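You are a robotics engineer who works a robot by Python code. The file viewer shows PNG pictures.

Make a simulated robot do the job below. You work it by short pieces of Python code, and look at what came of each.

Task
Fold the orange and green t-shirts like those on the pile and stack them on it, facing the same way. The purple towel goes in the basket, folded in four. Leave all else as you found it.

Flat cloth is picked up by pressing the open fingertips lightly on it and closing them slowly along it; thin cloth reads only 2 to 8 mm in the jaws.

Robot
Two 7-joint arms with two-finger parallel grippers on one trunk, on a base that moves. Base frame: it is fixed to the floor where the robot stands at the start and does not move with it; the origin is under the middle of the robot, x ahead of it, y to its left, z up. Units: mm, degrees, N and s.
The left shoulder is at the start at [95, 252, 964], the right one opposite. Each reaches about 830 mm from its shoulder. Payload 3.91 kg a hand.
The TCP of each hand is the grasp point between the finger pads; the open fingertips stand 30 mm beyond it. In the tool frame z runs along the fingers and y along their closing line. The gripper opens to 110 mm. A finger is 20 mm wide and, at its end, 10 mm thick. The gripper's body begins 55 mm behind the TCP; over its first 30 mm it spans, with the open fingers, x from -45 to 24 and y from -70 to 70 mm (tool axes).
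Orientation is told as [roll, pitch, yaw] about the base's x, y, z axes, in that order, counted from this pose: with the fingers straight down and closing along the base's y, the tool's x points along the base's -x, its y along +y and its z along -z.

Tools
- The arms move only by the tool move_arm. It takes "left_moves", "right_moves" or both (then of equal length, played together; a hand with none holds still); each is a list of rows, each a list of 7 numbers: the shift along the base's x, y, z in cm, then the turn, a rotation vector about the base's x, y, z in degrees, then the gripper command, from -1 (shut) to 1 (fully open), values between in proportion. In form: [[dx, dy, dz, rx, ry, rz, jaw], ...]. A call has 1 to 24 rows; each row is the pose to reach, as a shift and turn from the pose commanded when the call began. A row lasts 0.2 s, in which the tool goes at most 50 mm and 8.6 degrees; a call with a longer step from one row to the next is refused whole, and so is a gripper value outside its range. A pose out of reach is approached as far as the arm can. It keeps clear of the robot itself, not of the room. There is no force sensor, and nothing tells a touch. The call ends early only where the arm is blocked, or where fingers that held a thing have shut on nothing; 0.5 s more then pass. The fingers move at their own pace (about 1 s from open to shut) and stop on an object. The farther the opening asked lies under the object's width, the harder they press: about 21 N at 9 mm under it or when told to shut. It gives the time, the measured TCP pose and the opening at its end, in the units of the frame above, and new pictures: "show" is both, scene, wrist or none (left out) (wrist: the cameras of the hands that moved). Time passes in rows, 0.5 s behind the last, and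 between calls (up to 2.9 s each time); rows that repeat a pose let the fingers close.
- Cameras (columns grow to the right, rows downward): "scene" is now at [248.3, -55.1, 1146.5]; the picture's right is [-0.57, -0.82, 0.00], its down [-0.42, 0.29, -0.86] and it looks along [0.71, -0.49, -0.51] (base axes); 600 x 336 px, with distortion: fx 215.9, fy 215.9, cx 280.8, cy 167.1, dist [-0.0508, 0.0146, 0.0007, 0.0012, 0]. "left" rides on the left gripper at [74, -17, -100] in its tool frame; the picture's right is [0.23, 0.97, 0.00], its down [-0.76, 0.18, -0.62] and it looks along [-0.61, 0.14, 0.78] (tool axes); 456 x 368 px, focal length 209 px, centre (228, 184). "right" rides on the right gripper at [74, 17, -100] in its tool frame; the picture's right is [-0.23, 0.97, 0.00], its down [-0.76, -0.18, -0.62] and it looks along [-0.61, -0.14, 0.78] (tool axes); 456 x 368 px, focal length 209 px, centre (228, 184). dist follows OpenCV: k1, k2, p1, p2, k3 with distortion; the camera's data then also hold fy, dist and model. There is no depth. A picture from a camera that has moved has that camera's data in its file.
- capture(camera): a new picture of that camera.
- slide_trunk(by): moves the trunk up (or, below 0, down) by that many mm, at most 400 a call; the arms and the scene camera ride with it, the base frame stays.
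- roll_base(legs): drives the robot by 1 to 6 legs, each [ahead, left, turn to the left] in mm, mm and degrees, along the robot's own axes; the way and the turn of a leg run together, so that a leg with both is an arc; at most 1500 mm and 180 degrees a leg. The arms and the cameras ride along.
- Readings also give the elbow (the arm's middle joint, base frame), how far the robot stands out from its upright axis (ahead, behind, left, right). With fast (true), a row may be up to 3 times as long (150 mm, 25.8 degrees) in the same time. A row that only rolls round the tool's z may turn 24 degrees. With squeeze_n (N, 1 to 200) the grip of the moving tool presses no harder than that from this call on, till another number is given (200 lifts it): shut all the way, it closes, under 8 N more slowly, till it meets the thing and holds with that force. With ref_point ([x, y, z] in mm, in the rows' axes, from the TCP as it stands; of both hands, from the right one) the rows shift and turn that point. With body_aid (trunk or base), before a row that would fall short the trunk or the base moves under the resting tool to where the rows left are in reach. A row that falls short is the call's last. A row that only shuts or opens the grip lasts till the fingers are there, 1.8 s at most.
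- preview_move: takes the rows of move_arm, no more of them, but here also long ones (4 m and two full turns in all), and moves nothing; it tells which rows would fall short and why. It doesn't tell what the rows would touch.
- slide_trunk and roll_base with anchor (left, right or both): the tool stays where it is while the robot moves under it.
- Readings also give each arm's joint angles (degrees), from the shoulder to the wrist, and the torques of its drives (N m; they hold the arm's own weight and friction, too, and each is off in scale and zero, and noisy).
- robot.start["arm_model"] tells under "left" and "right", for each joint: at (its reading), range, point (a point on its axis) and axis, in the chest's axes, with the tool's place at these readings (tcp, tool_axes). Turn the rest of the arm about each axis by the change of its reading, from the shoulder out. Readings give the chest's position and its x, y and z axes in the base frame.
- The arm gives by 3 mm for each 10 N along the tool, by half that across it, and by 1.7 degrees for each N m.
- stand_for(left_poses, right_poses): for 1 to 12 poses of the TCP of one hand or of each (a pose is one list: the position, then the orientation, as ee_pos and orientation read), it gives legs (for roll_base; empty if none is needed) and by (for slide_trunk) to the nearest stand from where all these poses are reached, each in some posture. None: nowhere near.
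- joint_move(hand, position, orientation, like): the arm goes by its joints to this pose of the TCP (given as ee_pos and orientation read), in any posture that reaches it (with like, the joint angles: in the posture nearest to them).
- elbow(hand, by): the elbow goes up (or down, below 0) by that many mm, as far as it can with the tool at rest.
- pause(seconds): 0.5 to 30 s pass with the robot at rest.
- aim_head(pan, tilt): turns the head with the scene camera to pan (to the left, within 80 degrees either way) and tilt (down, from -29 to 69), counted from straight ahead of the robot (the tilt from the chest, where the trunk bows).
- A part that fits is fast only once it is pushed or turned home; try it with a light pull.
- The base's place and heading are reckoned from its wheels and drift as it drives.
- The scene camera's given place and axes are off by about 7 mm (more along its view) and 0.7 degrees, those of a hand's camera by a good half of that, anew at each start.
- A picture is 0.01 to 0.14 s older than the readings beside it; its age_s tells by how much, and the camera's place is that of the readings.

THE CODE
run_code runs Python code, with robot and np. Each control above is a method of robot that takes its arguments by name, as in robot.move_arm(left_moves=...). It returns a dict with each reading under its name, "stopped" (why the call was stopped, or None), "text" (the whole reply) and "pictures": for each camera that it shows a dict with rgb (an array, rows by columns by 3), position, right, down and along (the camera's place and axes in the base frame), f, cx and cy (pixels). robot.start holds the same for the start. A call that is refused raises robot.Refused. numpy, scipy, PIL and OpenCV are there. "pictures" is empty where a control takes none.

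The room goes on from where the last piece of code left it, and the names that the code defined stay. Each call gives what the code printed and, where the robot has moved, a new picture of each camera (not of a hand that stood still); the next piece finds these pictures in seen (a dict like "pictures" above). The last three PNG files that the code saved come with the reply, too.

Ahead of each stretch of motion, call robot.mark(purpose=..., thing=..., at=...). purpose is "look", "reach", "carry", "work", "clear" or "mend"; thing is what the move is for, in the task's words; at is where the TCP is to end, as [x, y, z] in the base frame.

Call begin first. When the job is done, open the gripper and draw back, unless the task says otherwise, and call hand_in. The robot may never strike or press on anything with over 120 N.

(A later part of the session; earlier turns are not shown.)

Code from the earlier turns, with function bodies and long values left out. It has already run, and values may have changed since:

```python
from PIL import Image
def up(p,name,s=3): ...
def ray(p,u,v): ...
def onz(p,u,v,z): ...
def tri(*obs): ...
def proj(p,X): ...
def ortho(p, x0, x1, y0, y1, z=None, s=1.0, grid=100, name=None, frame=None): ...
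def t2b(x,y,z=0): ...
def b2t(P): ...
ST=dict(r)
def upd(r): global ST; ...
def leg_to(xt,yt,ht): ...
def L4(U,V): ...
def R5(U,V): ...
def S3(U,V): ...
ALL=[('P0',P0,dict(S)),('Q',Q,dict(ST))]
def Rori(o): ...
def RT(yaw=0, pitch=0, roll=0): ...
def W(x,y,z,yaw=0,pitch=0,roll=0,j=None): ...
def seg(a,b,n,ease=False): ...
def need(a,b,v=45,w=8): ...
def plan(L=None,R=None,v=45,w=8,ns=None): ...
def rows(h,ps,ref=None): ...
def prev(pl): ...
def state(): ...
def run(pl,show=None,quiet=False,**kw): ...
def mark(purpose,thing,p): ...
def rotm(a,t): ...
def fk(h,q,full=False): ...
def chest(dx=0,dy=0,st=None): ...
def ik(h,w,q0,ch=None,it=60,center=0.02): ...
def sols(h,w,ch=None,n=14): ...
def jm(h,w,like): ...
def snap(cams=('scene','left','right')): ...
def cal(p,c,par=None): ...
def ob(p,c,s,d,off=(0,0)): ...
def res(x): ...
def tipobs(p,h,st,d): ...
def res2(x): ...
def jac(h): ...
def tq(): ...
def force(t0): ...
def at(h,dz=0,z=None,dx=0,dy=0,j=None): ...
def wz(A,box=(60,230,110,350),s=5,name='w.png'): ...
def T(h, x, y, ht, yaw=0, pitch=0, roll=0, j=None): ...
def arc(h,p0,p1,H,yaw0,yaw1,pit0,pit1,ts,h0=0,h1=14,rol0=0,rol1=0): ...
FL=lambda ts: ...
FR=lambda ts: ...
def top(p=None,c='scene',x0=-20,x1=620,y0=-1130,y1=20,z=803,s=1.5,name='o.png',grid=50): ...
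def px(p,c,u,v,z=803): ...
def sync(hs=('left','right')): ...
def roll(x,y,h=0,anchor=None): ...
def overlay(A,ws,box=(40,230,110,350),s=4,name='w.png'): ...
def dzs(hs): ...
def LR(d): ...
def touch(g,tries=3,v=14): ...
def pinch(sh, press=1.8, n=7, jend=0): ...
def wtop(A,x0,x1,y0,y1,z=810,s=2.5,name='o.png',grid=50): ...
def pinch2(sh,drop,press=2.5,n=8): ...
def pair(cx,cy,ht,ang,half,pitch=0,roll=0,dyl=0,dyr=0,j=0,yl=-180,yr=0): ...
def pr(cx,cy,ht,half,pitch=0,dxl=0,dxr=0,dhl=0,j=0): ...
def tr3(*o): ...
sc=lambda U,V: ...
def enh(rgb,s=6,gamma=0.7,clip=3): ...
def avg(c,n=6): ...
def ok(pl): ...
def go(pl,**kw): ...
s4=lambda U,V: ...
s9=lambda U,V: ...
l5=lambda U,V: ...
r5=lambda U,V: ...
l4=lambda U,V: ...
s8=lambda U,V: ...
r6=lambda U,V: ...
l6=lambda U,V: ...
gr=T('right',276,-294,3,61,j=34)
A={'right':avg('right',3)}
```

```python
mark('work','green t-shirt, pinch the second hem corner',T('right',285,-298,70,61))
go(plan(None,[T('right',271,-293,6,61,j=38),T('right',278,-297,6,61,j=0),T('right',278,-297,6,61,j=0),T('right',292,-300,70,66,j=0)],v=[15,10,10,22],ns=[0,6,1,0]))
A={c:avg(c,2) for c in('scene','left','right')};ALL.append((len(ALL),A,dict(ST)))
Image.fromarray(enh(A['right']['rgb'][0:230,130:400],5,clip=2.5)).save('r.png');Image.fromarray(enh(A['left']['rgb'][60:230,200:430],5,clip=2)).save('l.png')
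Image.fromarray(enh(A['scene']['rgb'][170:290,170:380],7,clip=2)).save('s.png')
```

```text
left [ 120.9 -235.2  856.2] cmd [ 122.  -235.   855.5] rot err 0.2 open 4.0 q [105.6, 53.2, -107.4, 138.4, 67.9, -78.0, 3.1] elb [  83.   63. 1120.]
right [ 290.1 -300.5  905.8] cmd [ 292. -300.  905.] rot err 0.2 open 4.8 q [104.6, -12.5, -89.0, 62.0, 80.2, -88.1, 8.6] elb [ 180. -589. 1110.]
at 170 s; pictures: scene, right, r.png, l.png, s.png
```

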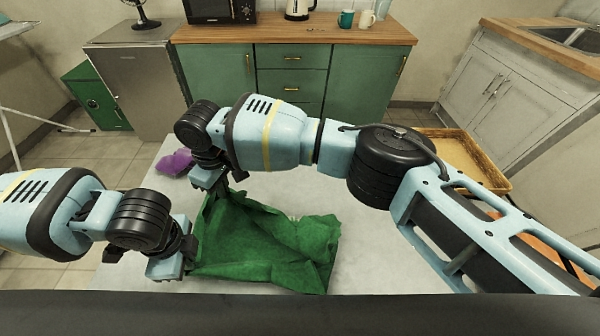

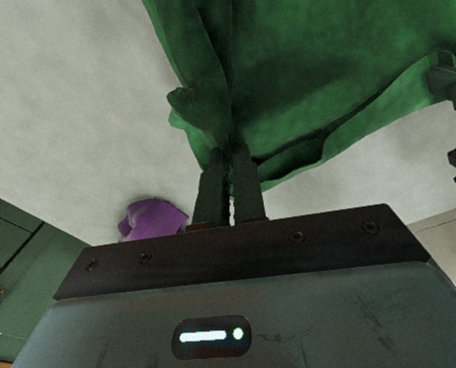

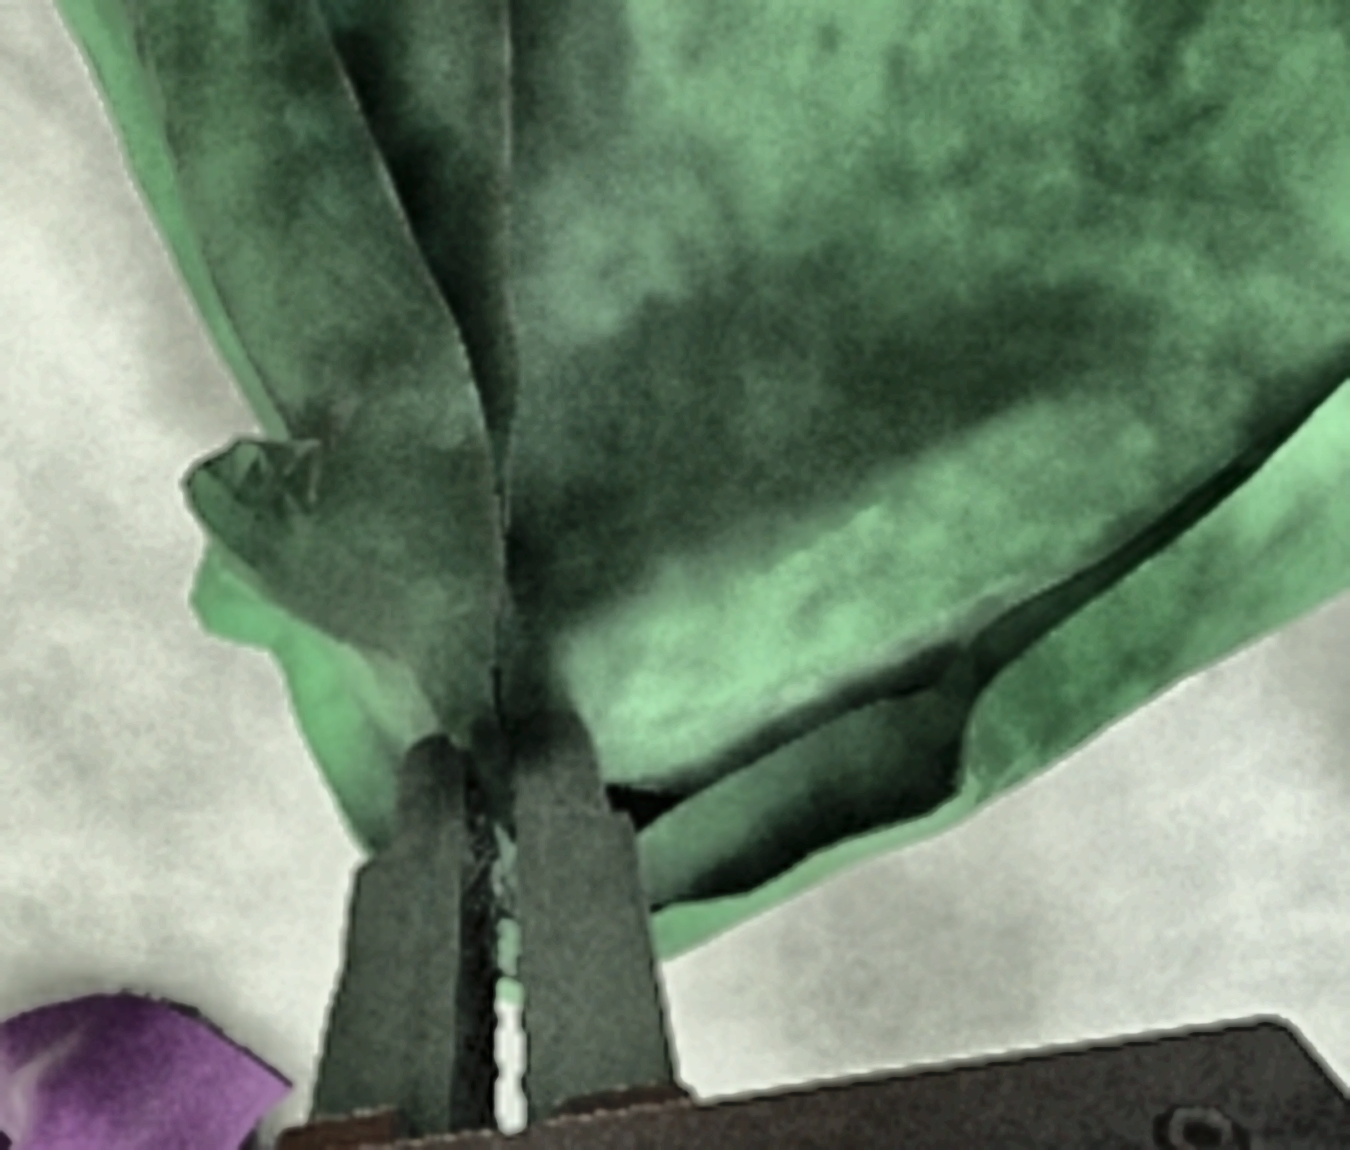

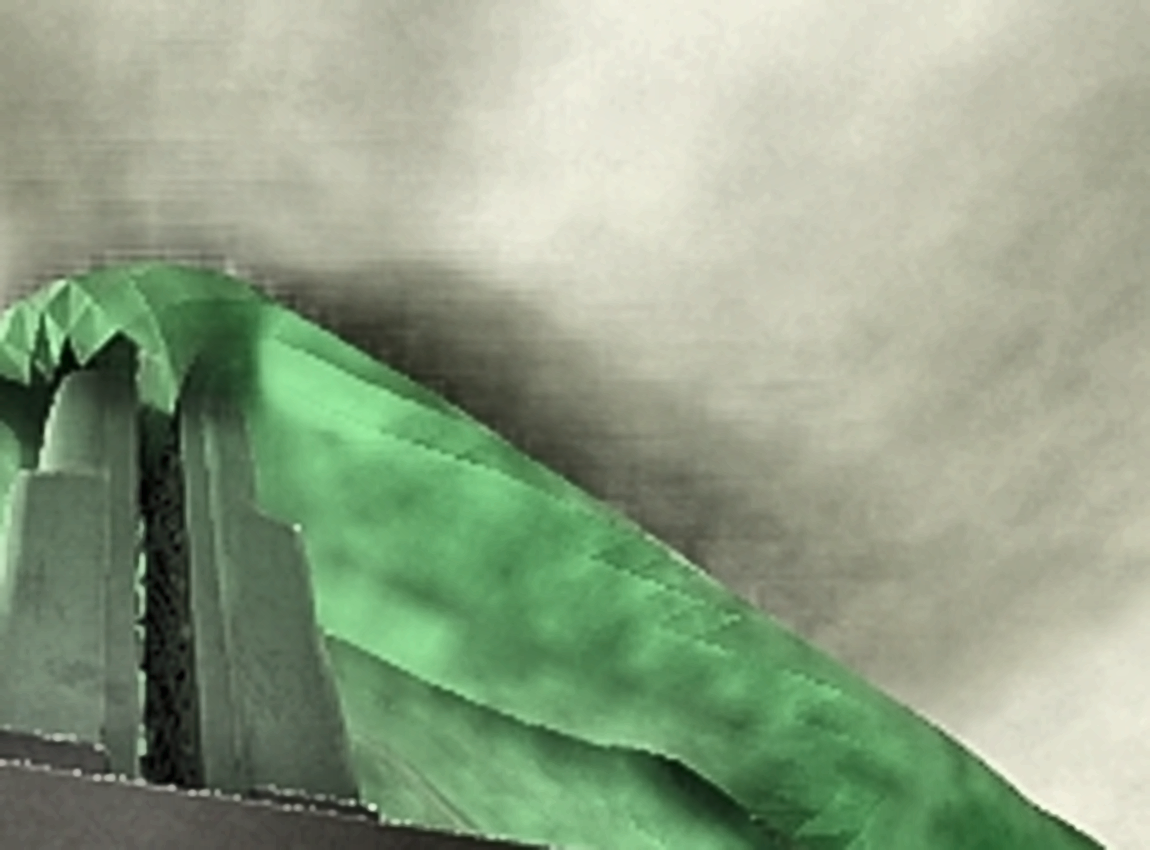

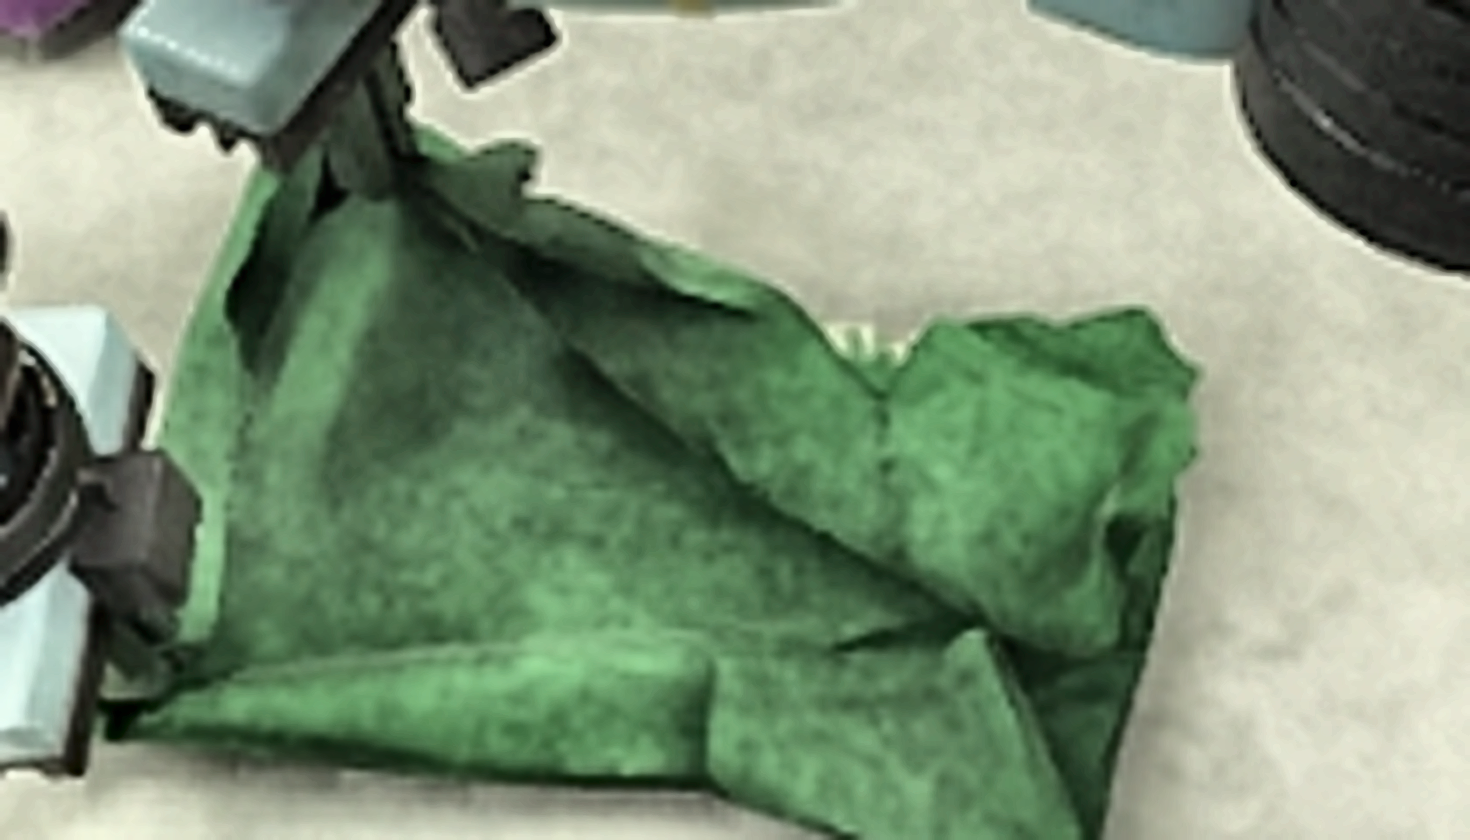

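```python
mark('mend','green t-shirt, free the extra layer',T('right',345,-325,85,72,-12))
t0=tq()
go(plan(None,[T('right',345,-325,85,72,-12,j=0)],v=10),squeeze_n=3);force(t0)
A={c:avg(c,2) for c in('scene','left','right')};ALL.append((len(ALL),A,dict(ST)))
Image.fromarray(enh(A['right']['rgb'][0:230,130:456],4,clip=2.5)).save('r.png')
Image.fromarray(enh(A['scene']['rgb'][150:300,170:380],7,clip=2)).save('s.png')
```

```text
left [ 121.7 -235.7  857. ] cmd [ 122.  -235.   855.5] rot err 0.5 open 4.0 q [105.7, 53.2, -107.3, 138.5, 67.7, -78.1, 3.1] elb [  83.   63. 1121.]
right [ 337.1 -325.   919.9] cmd [ 338.8 -325.   919.3] rot err 0.3 open 8.5 q [108.5, -8.3, -92.5, 66.2, 74.1, -83.1, 3.8] elb [ 190. -614. 1129.]
left F [ 2.1 -1.5  2.6] dz 1.5 open 4.0
right F [-6.9  1.6  0.5] dz 0.6 open 8.5
at 172 s; pictures: scene, right, r.png, s.png
```

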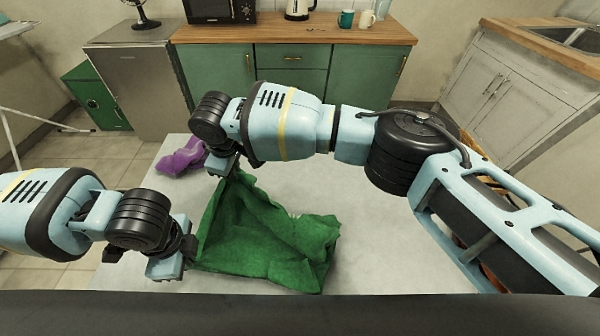

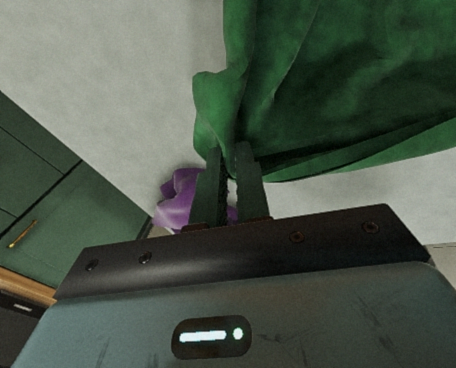

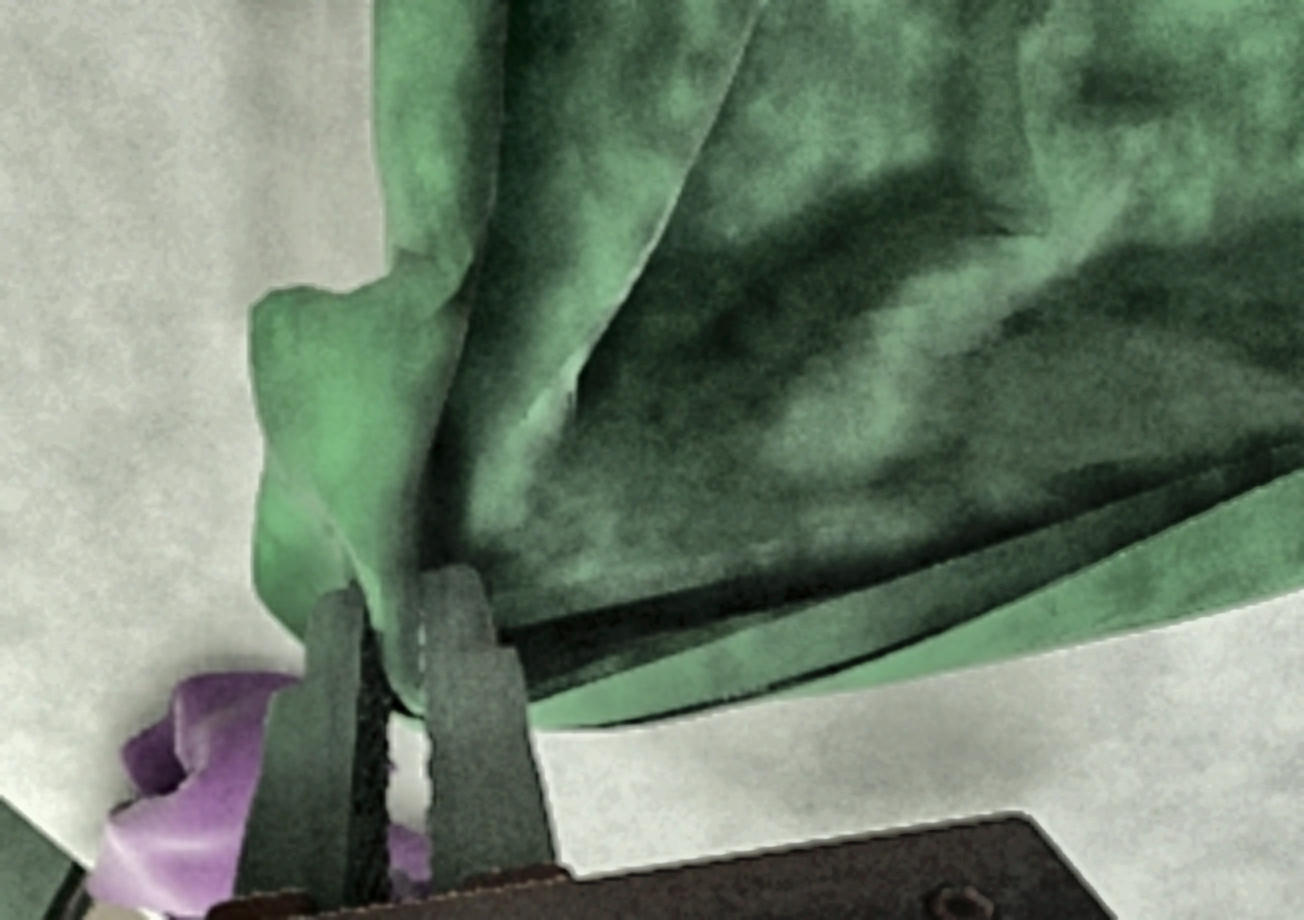

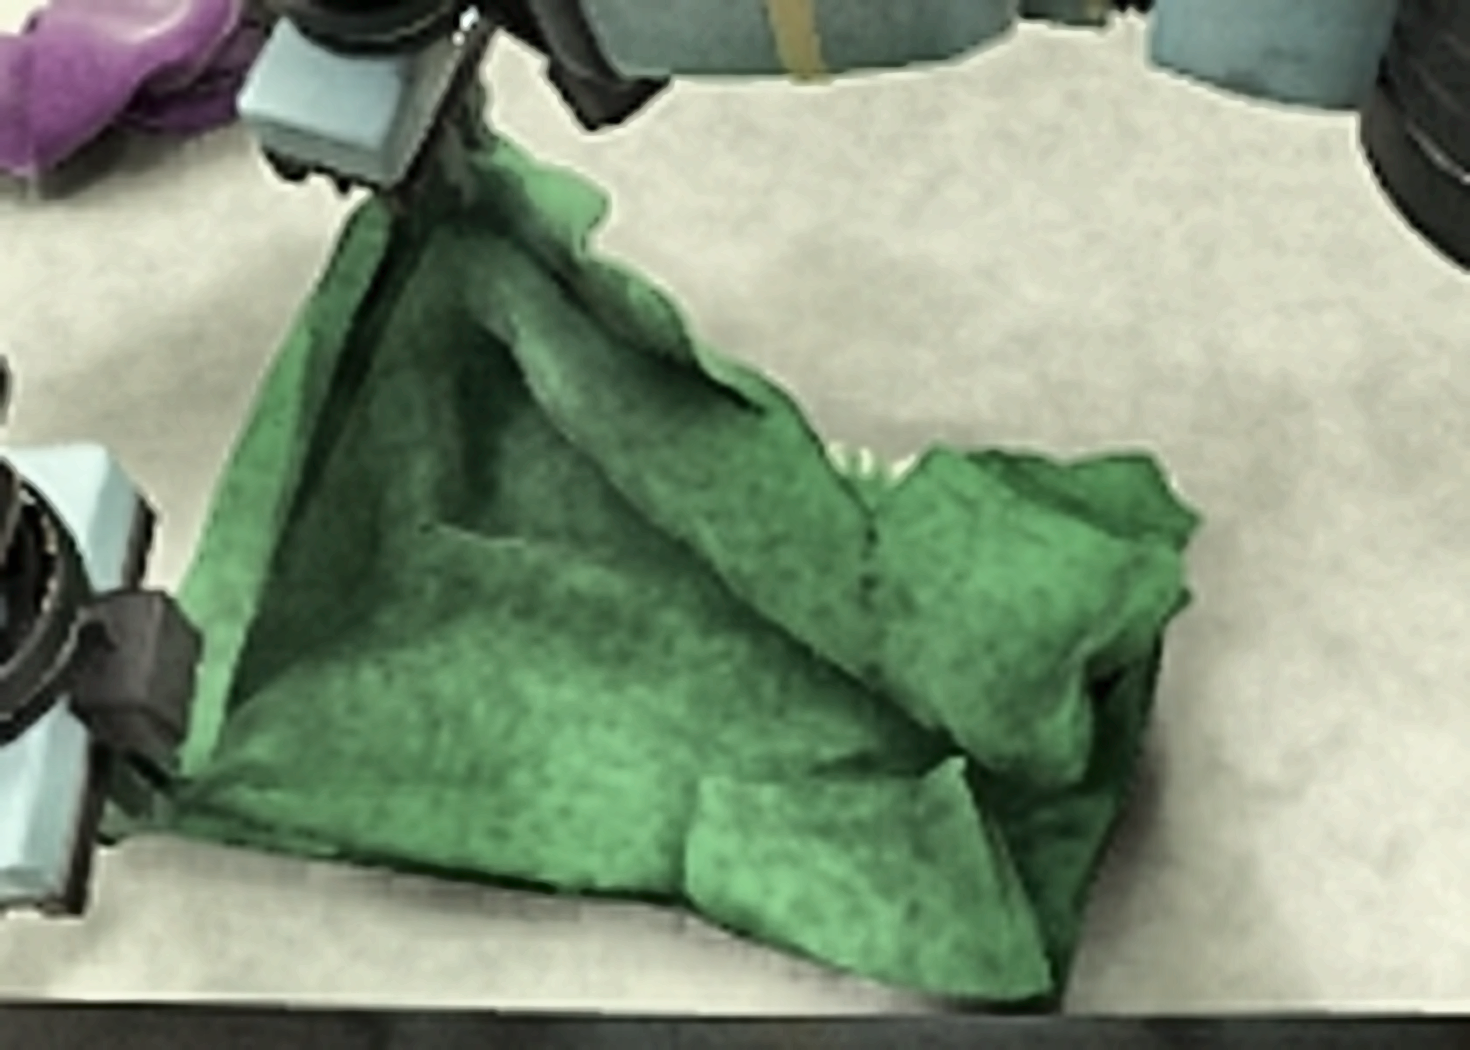

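```python
def hem(y,h,pl_=0,rl=0,pr_=-12,rr=0,xl=155,xr=388,yl=0):
    return T('left',xl,y+yl,h,-90,pl_,rl,0),T('right',xr,y,h,90,pr_,rr,0)
seq=[(T('left',135,-290,100,-88,0,0,0),T('right',355,-350,125,80,-14,0,0)),hem(-400,230,0,-10,-22,5,150,380,15),hem(-440,360,0,-28,-32,15),hem(-450,480,-5,-45,-42,22)]
pl=plan([s[0] for s in seq],[s[1] for s in seq],v=32)
mark('work','green t-shirt, lift by the hem to hang it open',seq[-1][0])
go(pl,squeeze_n=200)
A=snap();wz(A,(0,368,0,456),2);up(A['scene'],'s.png',3)
```

```text
left hand would fall short: row 16, 17 (row 16: the arm would meet the robot's body; short by 6.0 mm and 1.0 degrees; the last pose is in reach with the trunk moved by 50.0 mm; with body_aid the robot looks for a place from which the rows are in reach)
Traceback (most recent call last):
  File "code69", line 7, in <module>
    go(pl,squeeze_n=200)
    ~~^^^^^^^^^^^^^^^^^^
  File "code55", line 11, in go
    raise Exception('not run')
Exception: not run
at 172 s; pictures: scene
```

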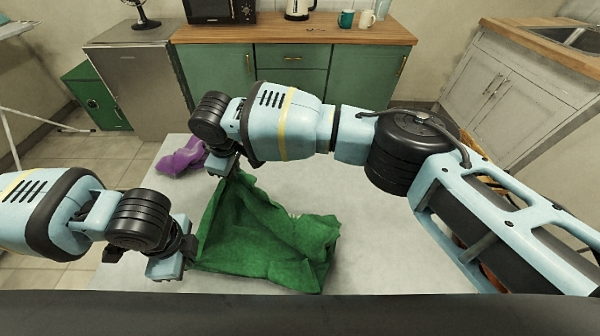

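```python
done=False
for rl,y in[(-60,-420),(-70,-410),(-60,-390)]:
    seq=[(T('left',135,-290,100,-88,0,0,0),T('right',355,-350,125,80,-14,0,0)),hem(-390,230,0,-15,-22,5,150,380,15),hem(y+10,360,0,rl*.65,-32,15),hem(y,480,0,rl,-42,22)]
    pl=plan([s[0] for s in seq],[s[1] for s in seq],v=32)
    if ok(pl): done=True;break
print(rl,y,done)
if done:
    run(pl,squeeze_n=200)
    A=snap();wz(A,(0,368,0,456),2);up(A['scene'],'s.png',3)
```

```text
-60 -420 True
left [ 154.6 -393.8 1294.7] cmd [ 155.  -394.  1292.5] rot err 0.1 open 4.0 q [123.9, 44.2, -55.7, 120.6, 123.5, -60.0, -3.3] elb [ 114.   27. 1223.]
right [ 365.4 -428.6 1306.8] cmd [ 367.9 -428.4 1305.7] rot err 0.5 open 3.8 q [138.2, 15.3, -72.7, 86.7, 75.9, -84.8, -8.1] elb [ 163. -751. 1305.]
at 177 s; pictures: scene, right, left, w.png, s.png
```

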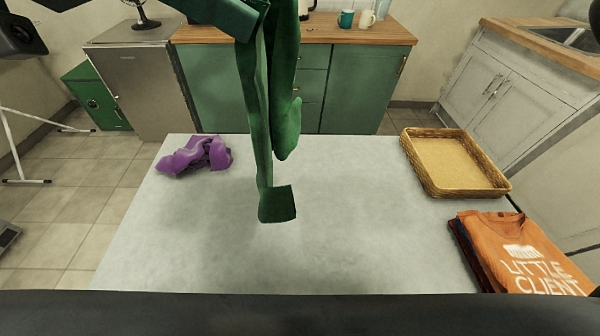

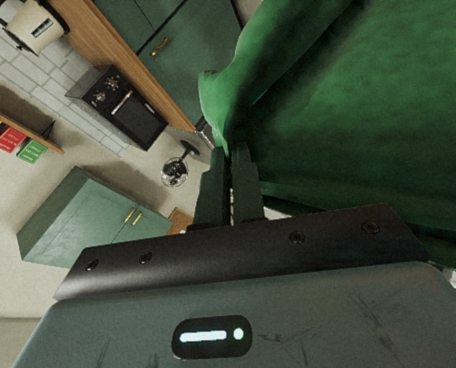

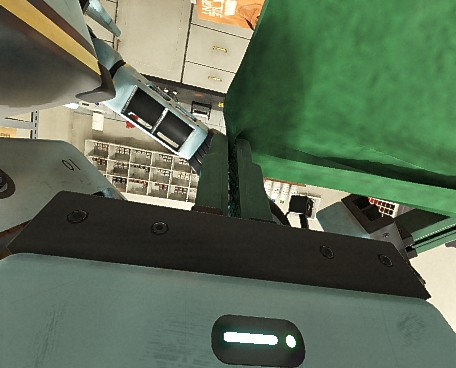

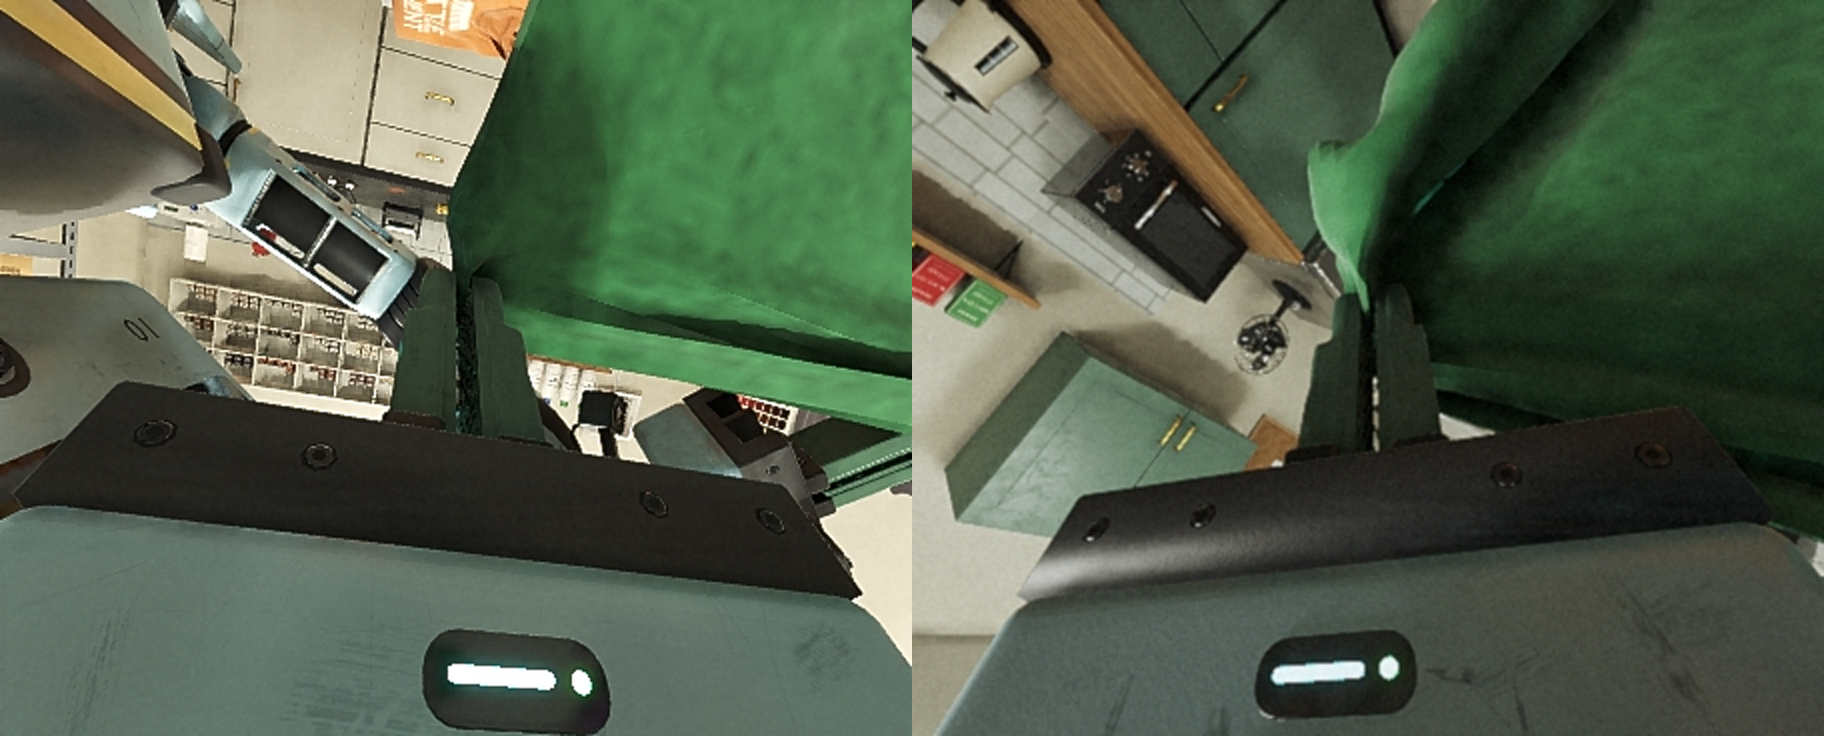

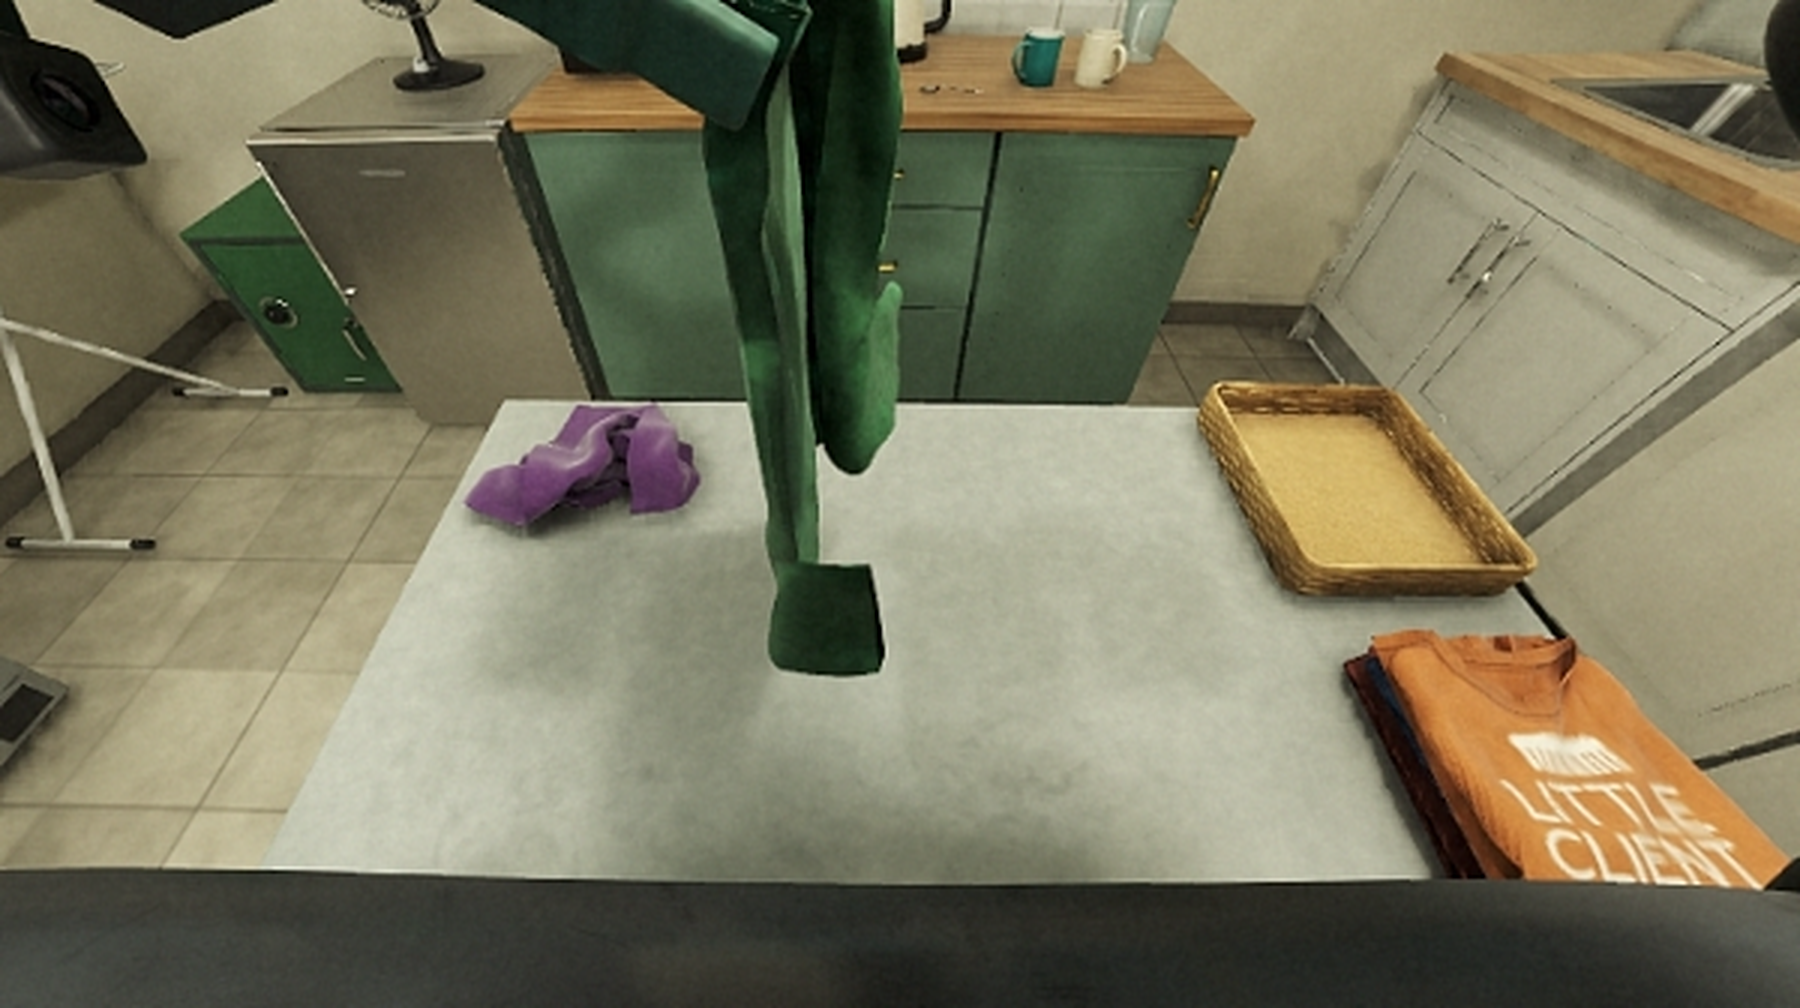

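```python
mark('carry','green t-shirt, lay it flat, print down',T('left',160,-320,15,-90))
roll(-185,-775)
state()
seq=[hem(-750,425,0,-50,-38,20,158,390),hem(-722,340,0,-35,-30,15,158,390),hem(-690,225,0,-15,-22,5,158,390)]
go(plan([s[0] for s in seq],[s[1] for s in seq],v=28))
roll(-185,-470)
state()
A=snap();up(A['scene'],'s.png',3)
```

```text
base [-180.2 -768.6  -15.5] None
left [ 162.2 -721.7 1294.6] cmd [ 162.2 -721.7 1294.6] rot err 0.0 open 4.0 q [123.9, 44.2, -55.7, 120.6, 123.5, -60.0, -3.3] elb [ 122. -301. 1223.]
right [ 372.8 -757.2 1307.2] cmd [ 372.8 -757.2 1307.2] rot err 0.0 open 3.8 q [138.2, 15.3, -72.7, 86.6, 75.9, -84.9, -8.0] elb [  171. -1079.  1305.]
left [ 158.3 -682.9 1051.6] cmd [ 158.  -682.2 1051.5] rot err 0.2 open 4.0 q [121.4, 39.5, -82.5, 131.9, 101.4, -80.1, 3.2] elb [ 146. -327. 1201.]
right [ 378.5 -693.4 1057.4] cmd [ 378.8 -692.4 1057.7] rot err 0.2 open 3.8 q [120.9, 1.6, -86.4, 77.1, 75.6, -85.0, -13.0] elb [ 205. -999. 1203.]
base [-186.7 -462.9  -16.1] None
left [ 153.5 -383.1 1051.4] cmd [ 153.5 -383.1 1051.4] rot err 0.0 open 4.0 q [121.5, 39.4, -82.6, 131.9, 101.3, -80.1, 3.2] elb [ 145.  -27. 1201.]
right [ 373.6 -395.6 1058. ] cmd [ 373.6 -395.6 1058. ] rot err 0.0 open 3.8 q [120.9, 1.6, -86.4, 77.2, 75.6, -85.0, -12.9] elb [ 198. -699. 1203.]
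at 188 s; pictures: scene, right, left, s.png
```

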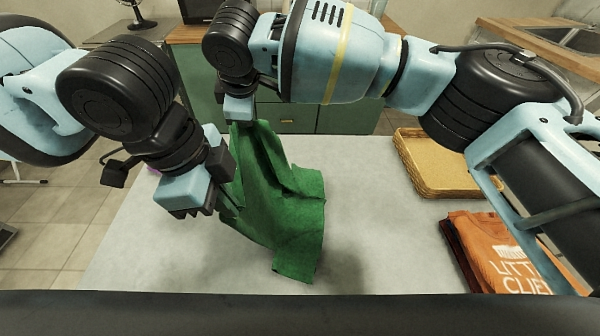

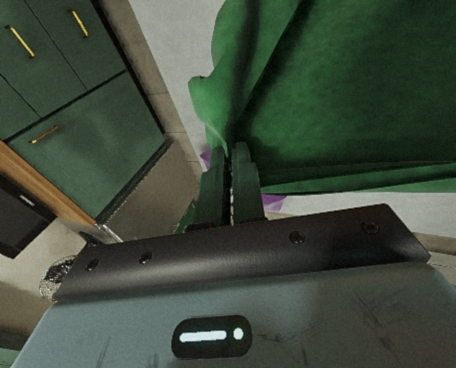

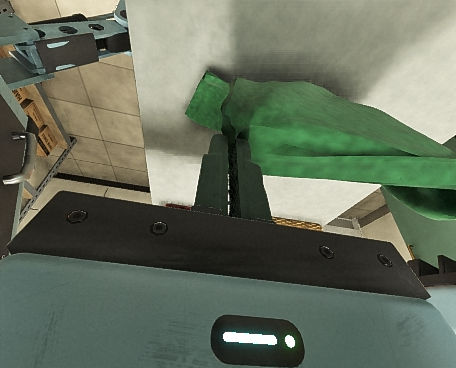

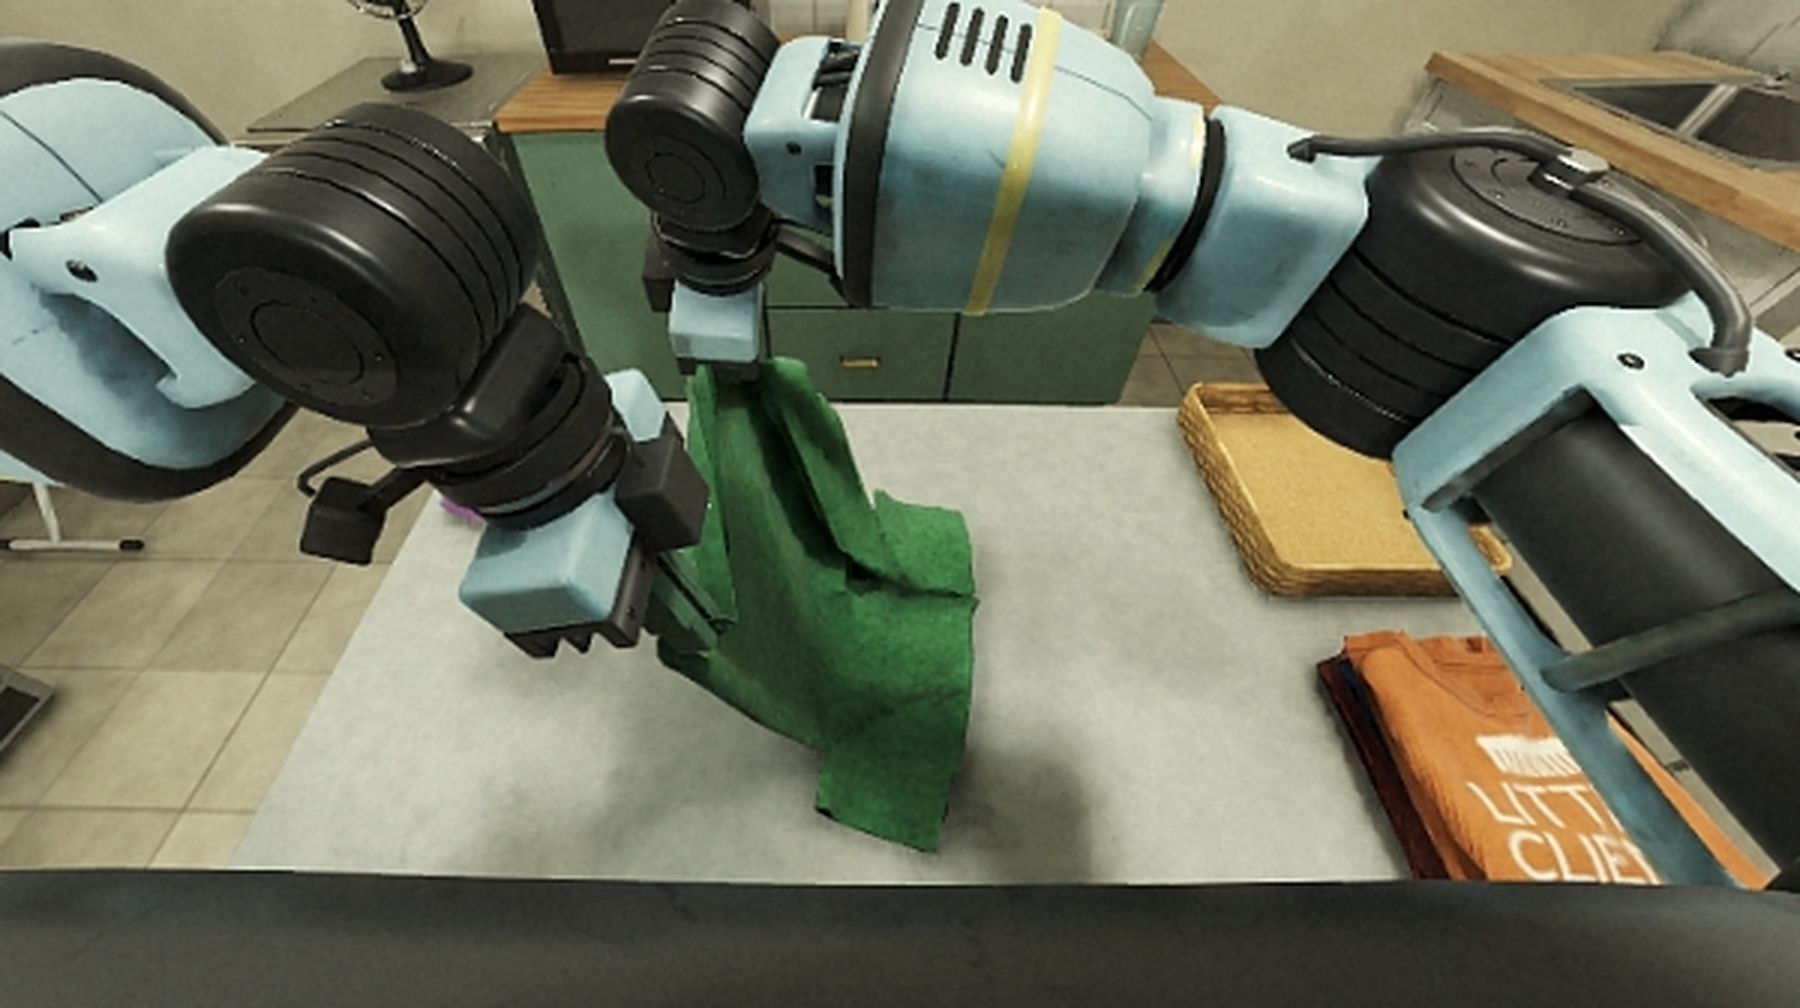

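```python
def rel(h,**k): return at(h,**k)
seq=[hem(-372,150,0,-8,-18,0,142,374),hem(-360,85,0,0,-14,0,135,367)]
go(plan([s[0] for s in seq],[s[1] for s in seq],v=28))
roll(-200,-325)
seq=[hem(-205,45,0,0,-14,0,122,354),hem(-195,14,0,0,-14,0,122,352)]
go(plan([s[0] for s in seq],[s[1] for s in seq],v=20))
A=snap();top(A['scene'],z=808,y0=-750,y1=-50,s=2);wz(A,(0,230,0,456),2)
```

```text
left [ 135.4 -358.7  911.8] cmd [ 135.  -360.   912.5] rot err 0.1 open 4.0 q [111.2, 33.8, -99.9, 133.6, 80.0, -83.4, 10.8] elb [ 164.  -54. 1143.]
right [ 359.9 -358.4  918.6] cmd [ 359.7 -360.   919.1] rot err 0.3 open 3.8 q [108.9, -8.6, -93.8, 63.5, 73.0, -80.9, -16.4] elb [ 190. -639. 1131.]
base [-201.5 -331.6  -15.6] None
left [ 121.9 -194.   841. ] cmd [ 122.  -195.   841.5] rot err 0.1 open 4.0 q [103.4, 38.7, -106.6, 131.4, 67.9, -78.4, 6.0] elb [ 126.  107. 1103.]
right [ 343.8 -193.6  848.2] cmd [ 344.7 -195.   848.1] rot err 0.2 open 3.8 q [101.3, -15.7, -96.7, 51.3, 68.6, -74.9, -18.5] elb [ 160. -464. 1090.]
at 195 s; pictures: scene, right, left, o.png, w.png
```

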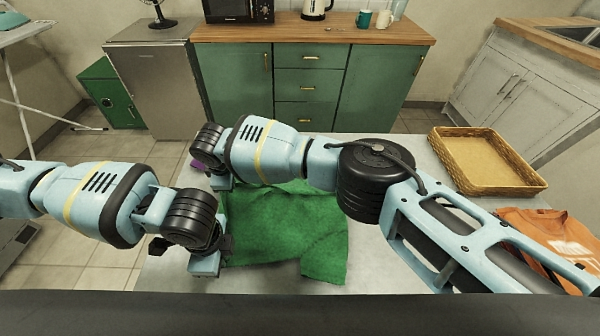

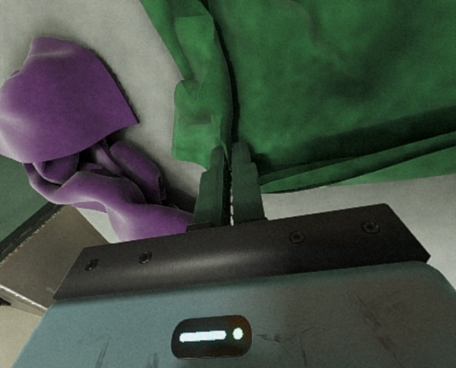

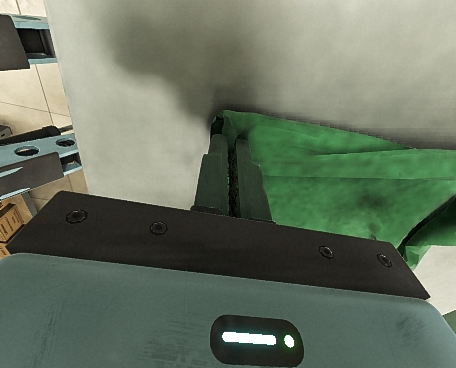

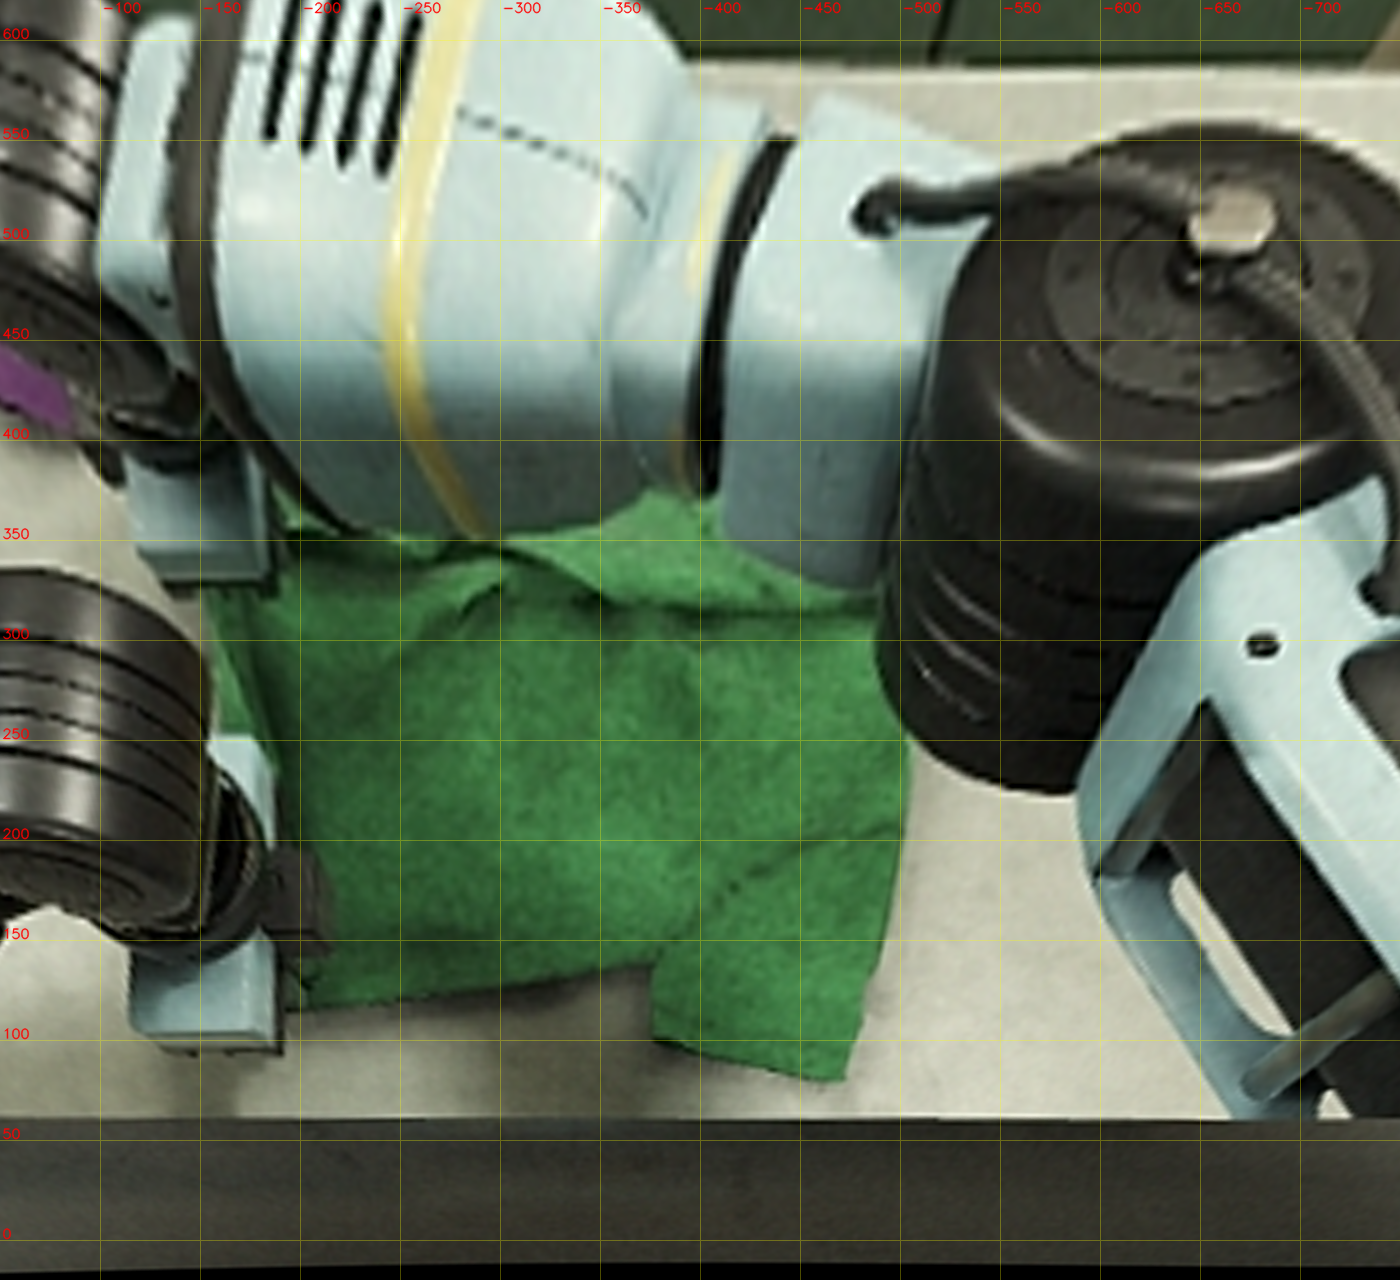

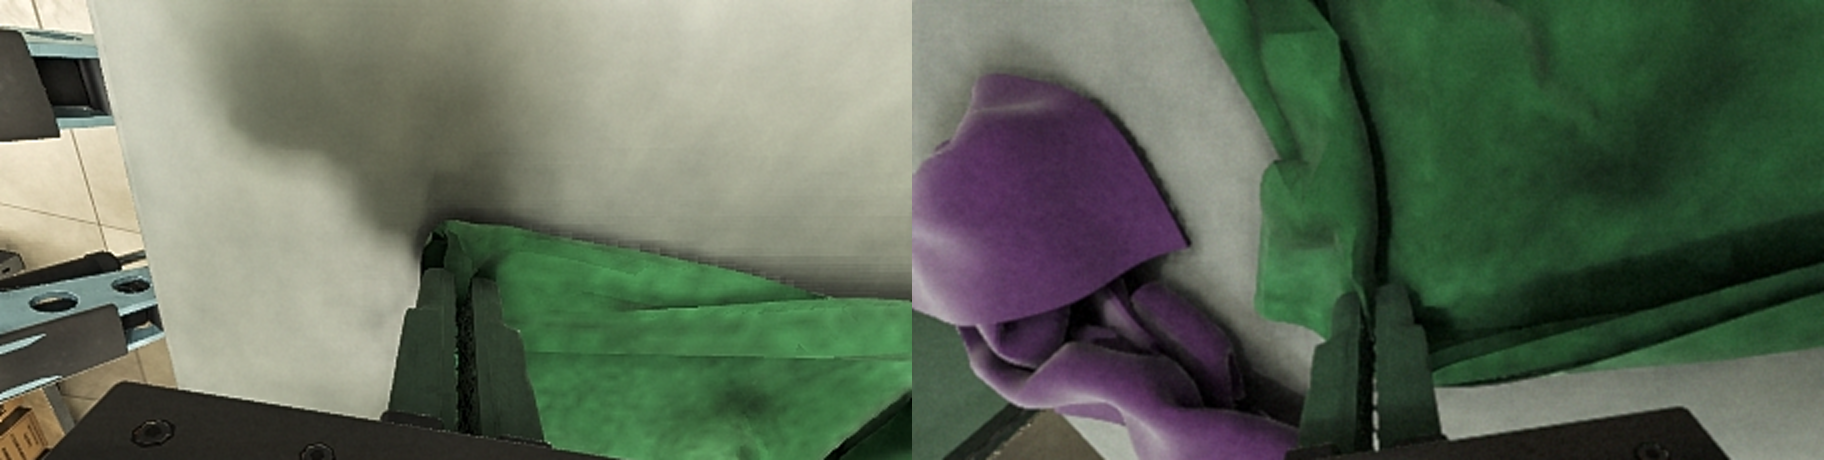

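```python
mark('mend','green t-shirt, take the true far hem corner',T('right',370,-200,100,90,-10))
go(plan(None,[T('right',350,-195,16,90,-14,j=26),T('right',352,-205,60,90,-14,j=44),T('right',355,-225,150,90,-12,j=70)],v=[10,22,30],ns=[2,0,0]))
A={c:avg(c,3) for c in('scene','left','right')};ALL.append((len(ALL),A,dict(ST)))
Image.fromarray(enh(A['right']['rgb'][0:230,130:400],6,clip=2.5)).save('r.png');Image.fromarray(enh(A['left']['rgb'][80:260,200:456],5,clip=2)).save('l.png')
Image.fromarray(enh(A['scene']['rgb'][140:295,190:370],7,clip=2)).save('s.png')
```

```text
left [ 121.9 -193.4  841.2] cmd [ 122.  -195.   841.5] rot err 0.1 open 4.0 q [103.4, 38.8, -106.6, 131.4, 68.0, -78.5, 5.9] elb [ 126.  107. 1103.]
right [ 347.9 -224.1  984.6] cmd [ 348.8 -225.   984.3] rot err 0.2 open 69.8 q [114.4, -8.2, -88.9, 62.9, 78.3, -87.0, -18.7] elb [ 181. -506. 1165.]
at 197 s; pictures: scene, right, r.png, l.png, s.png
```

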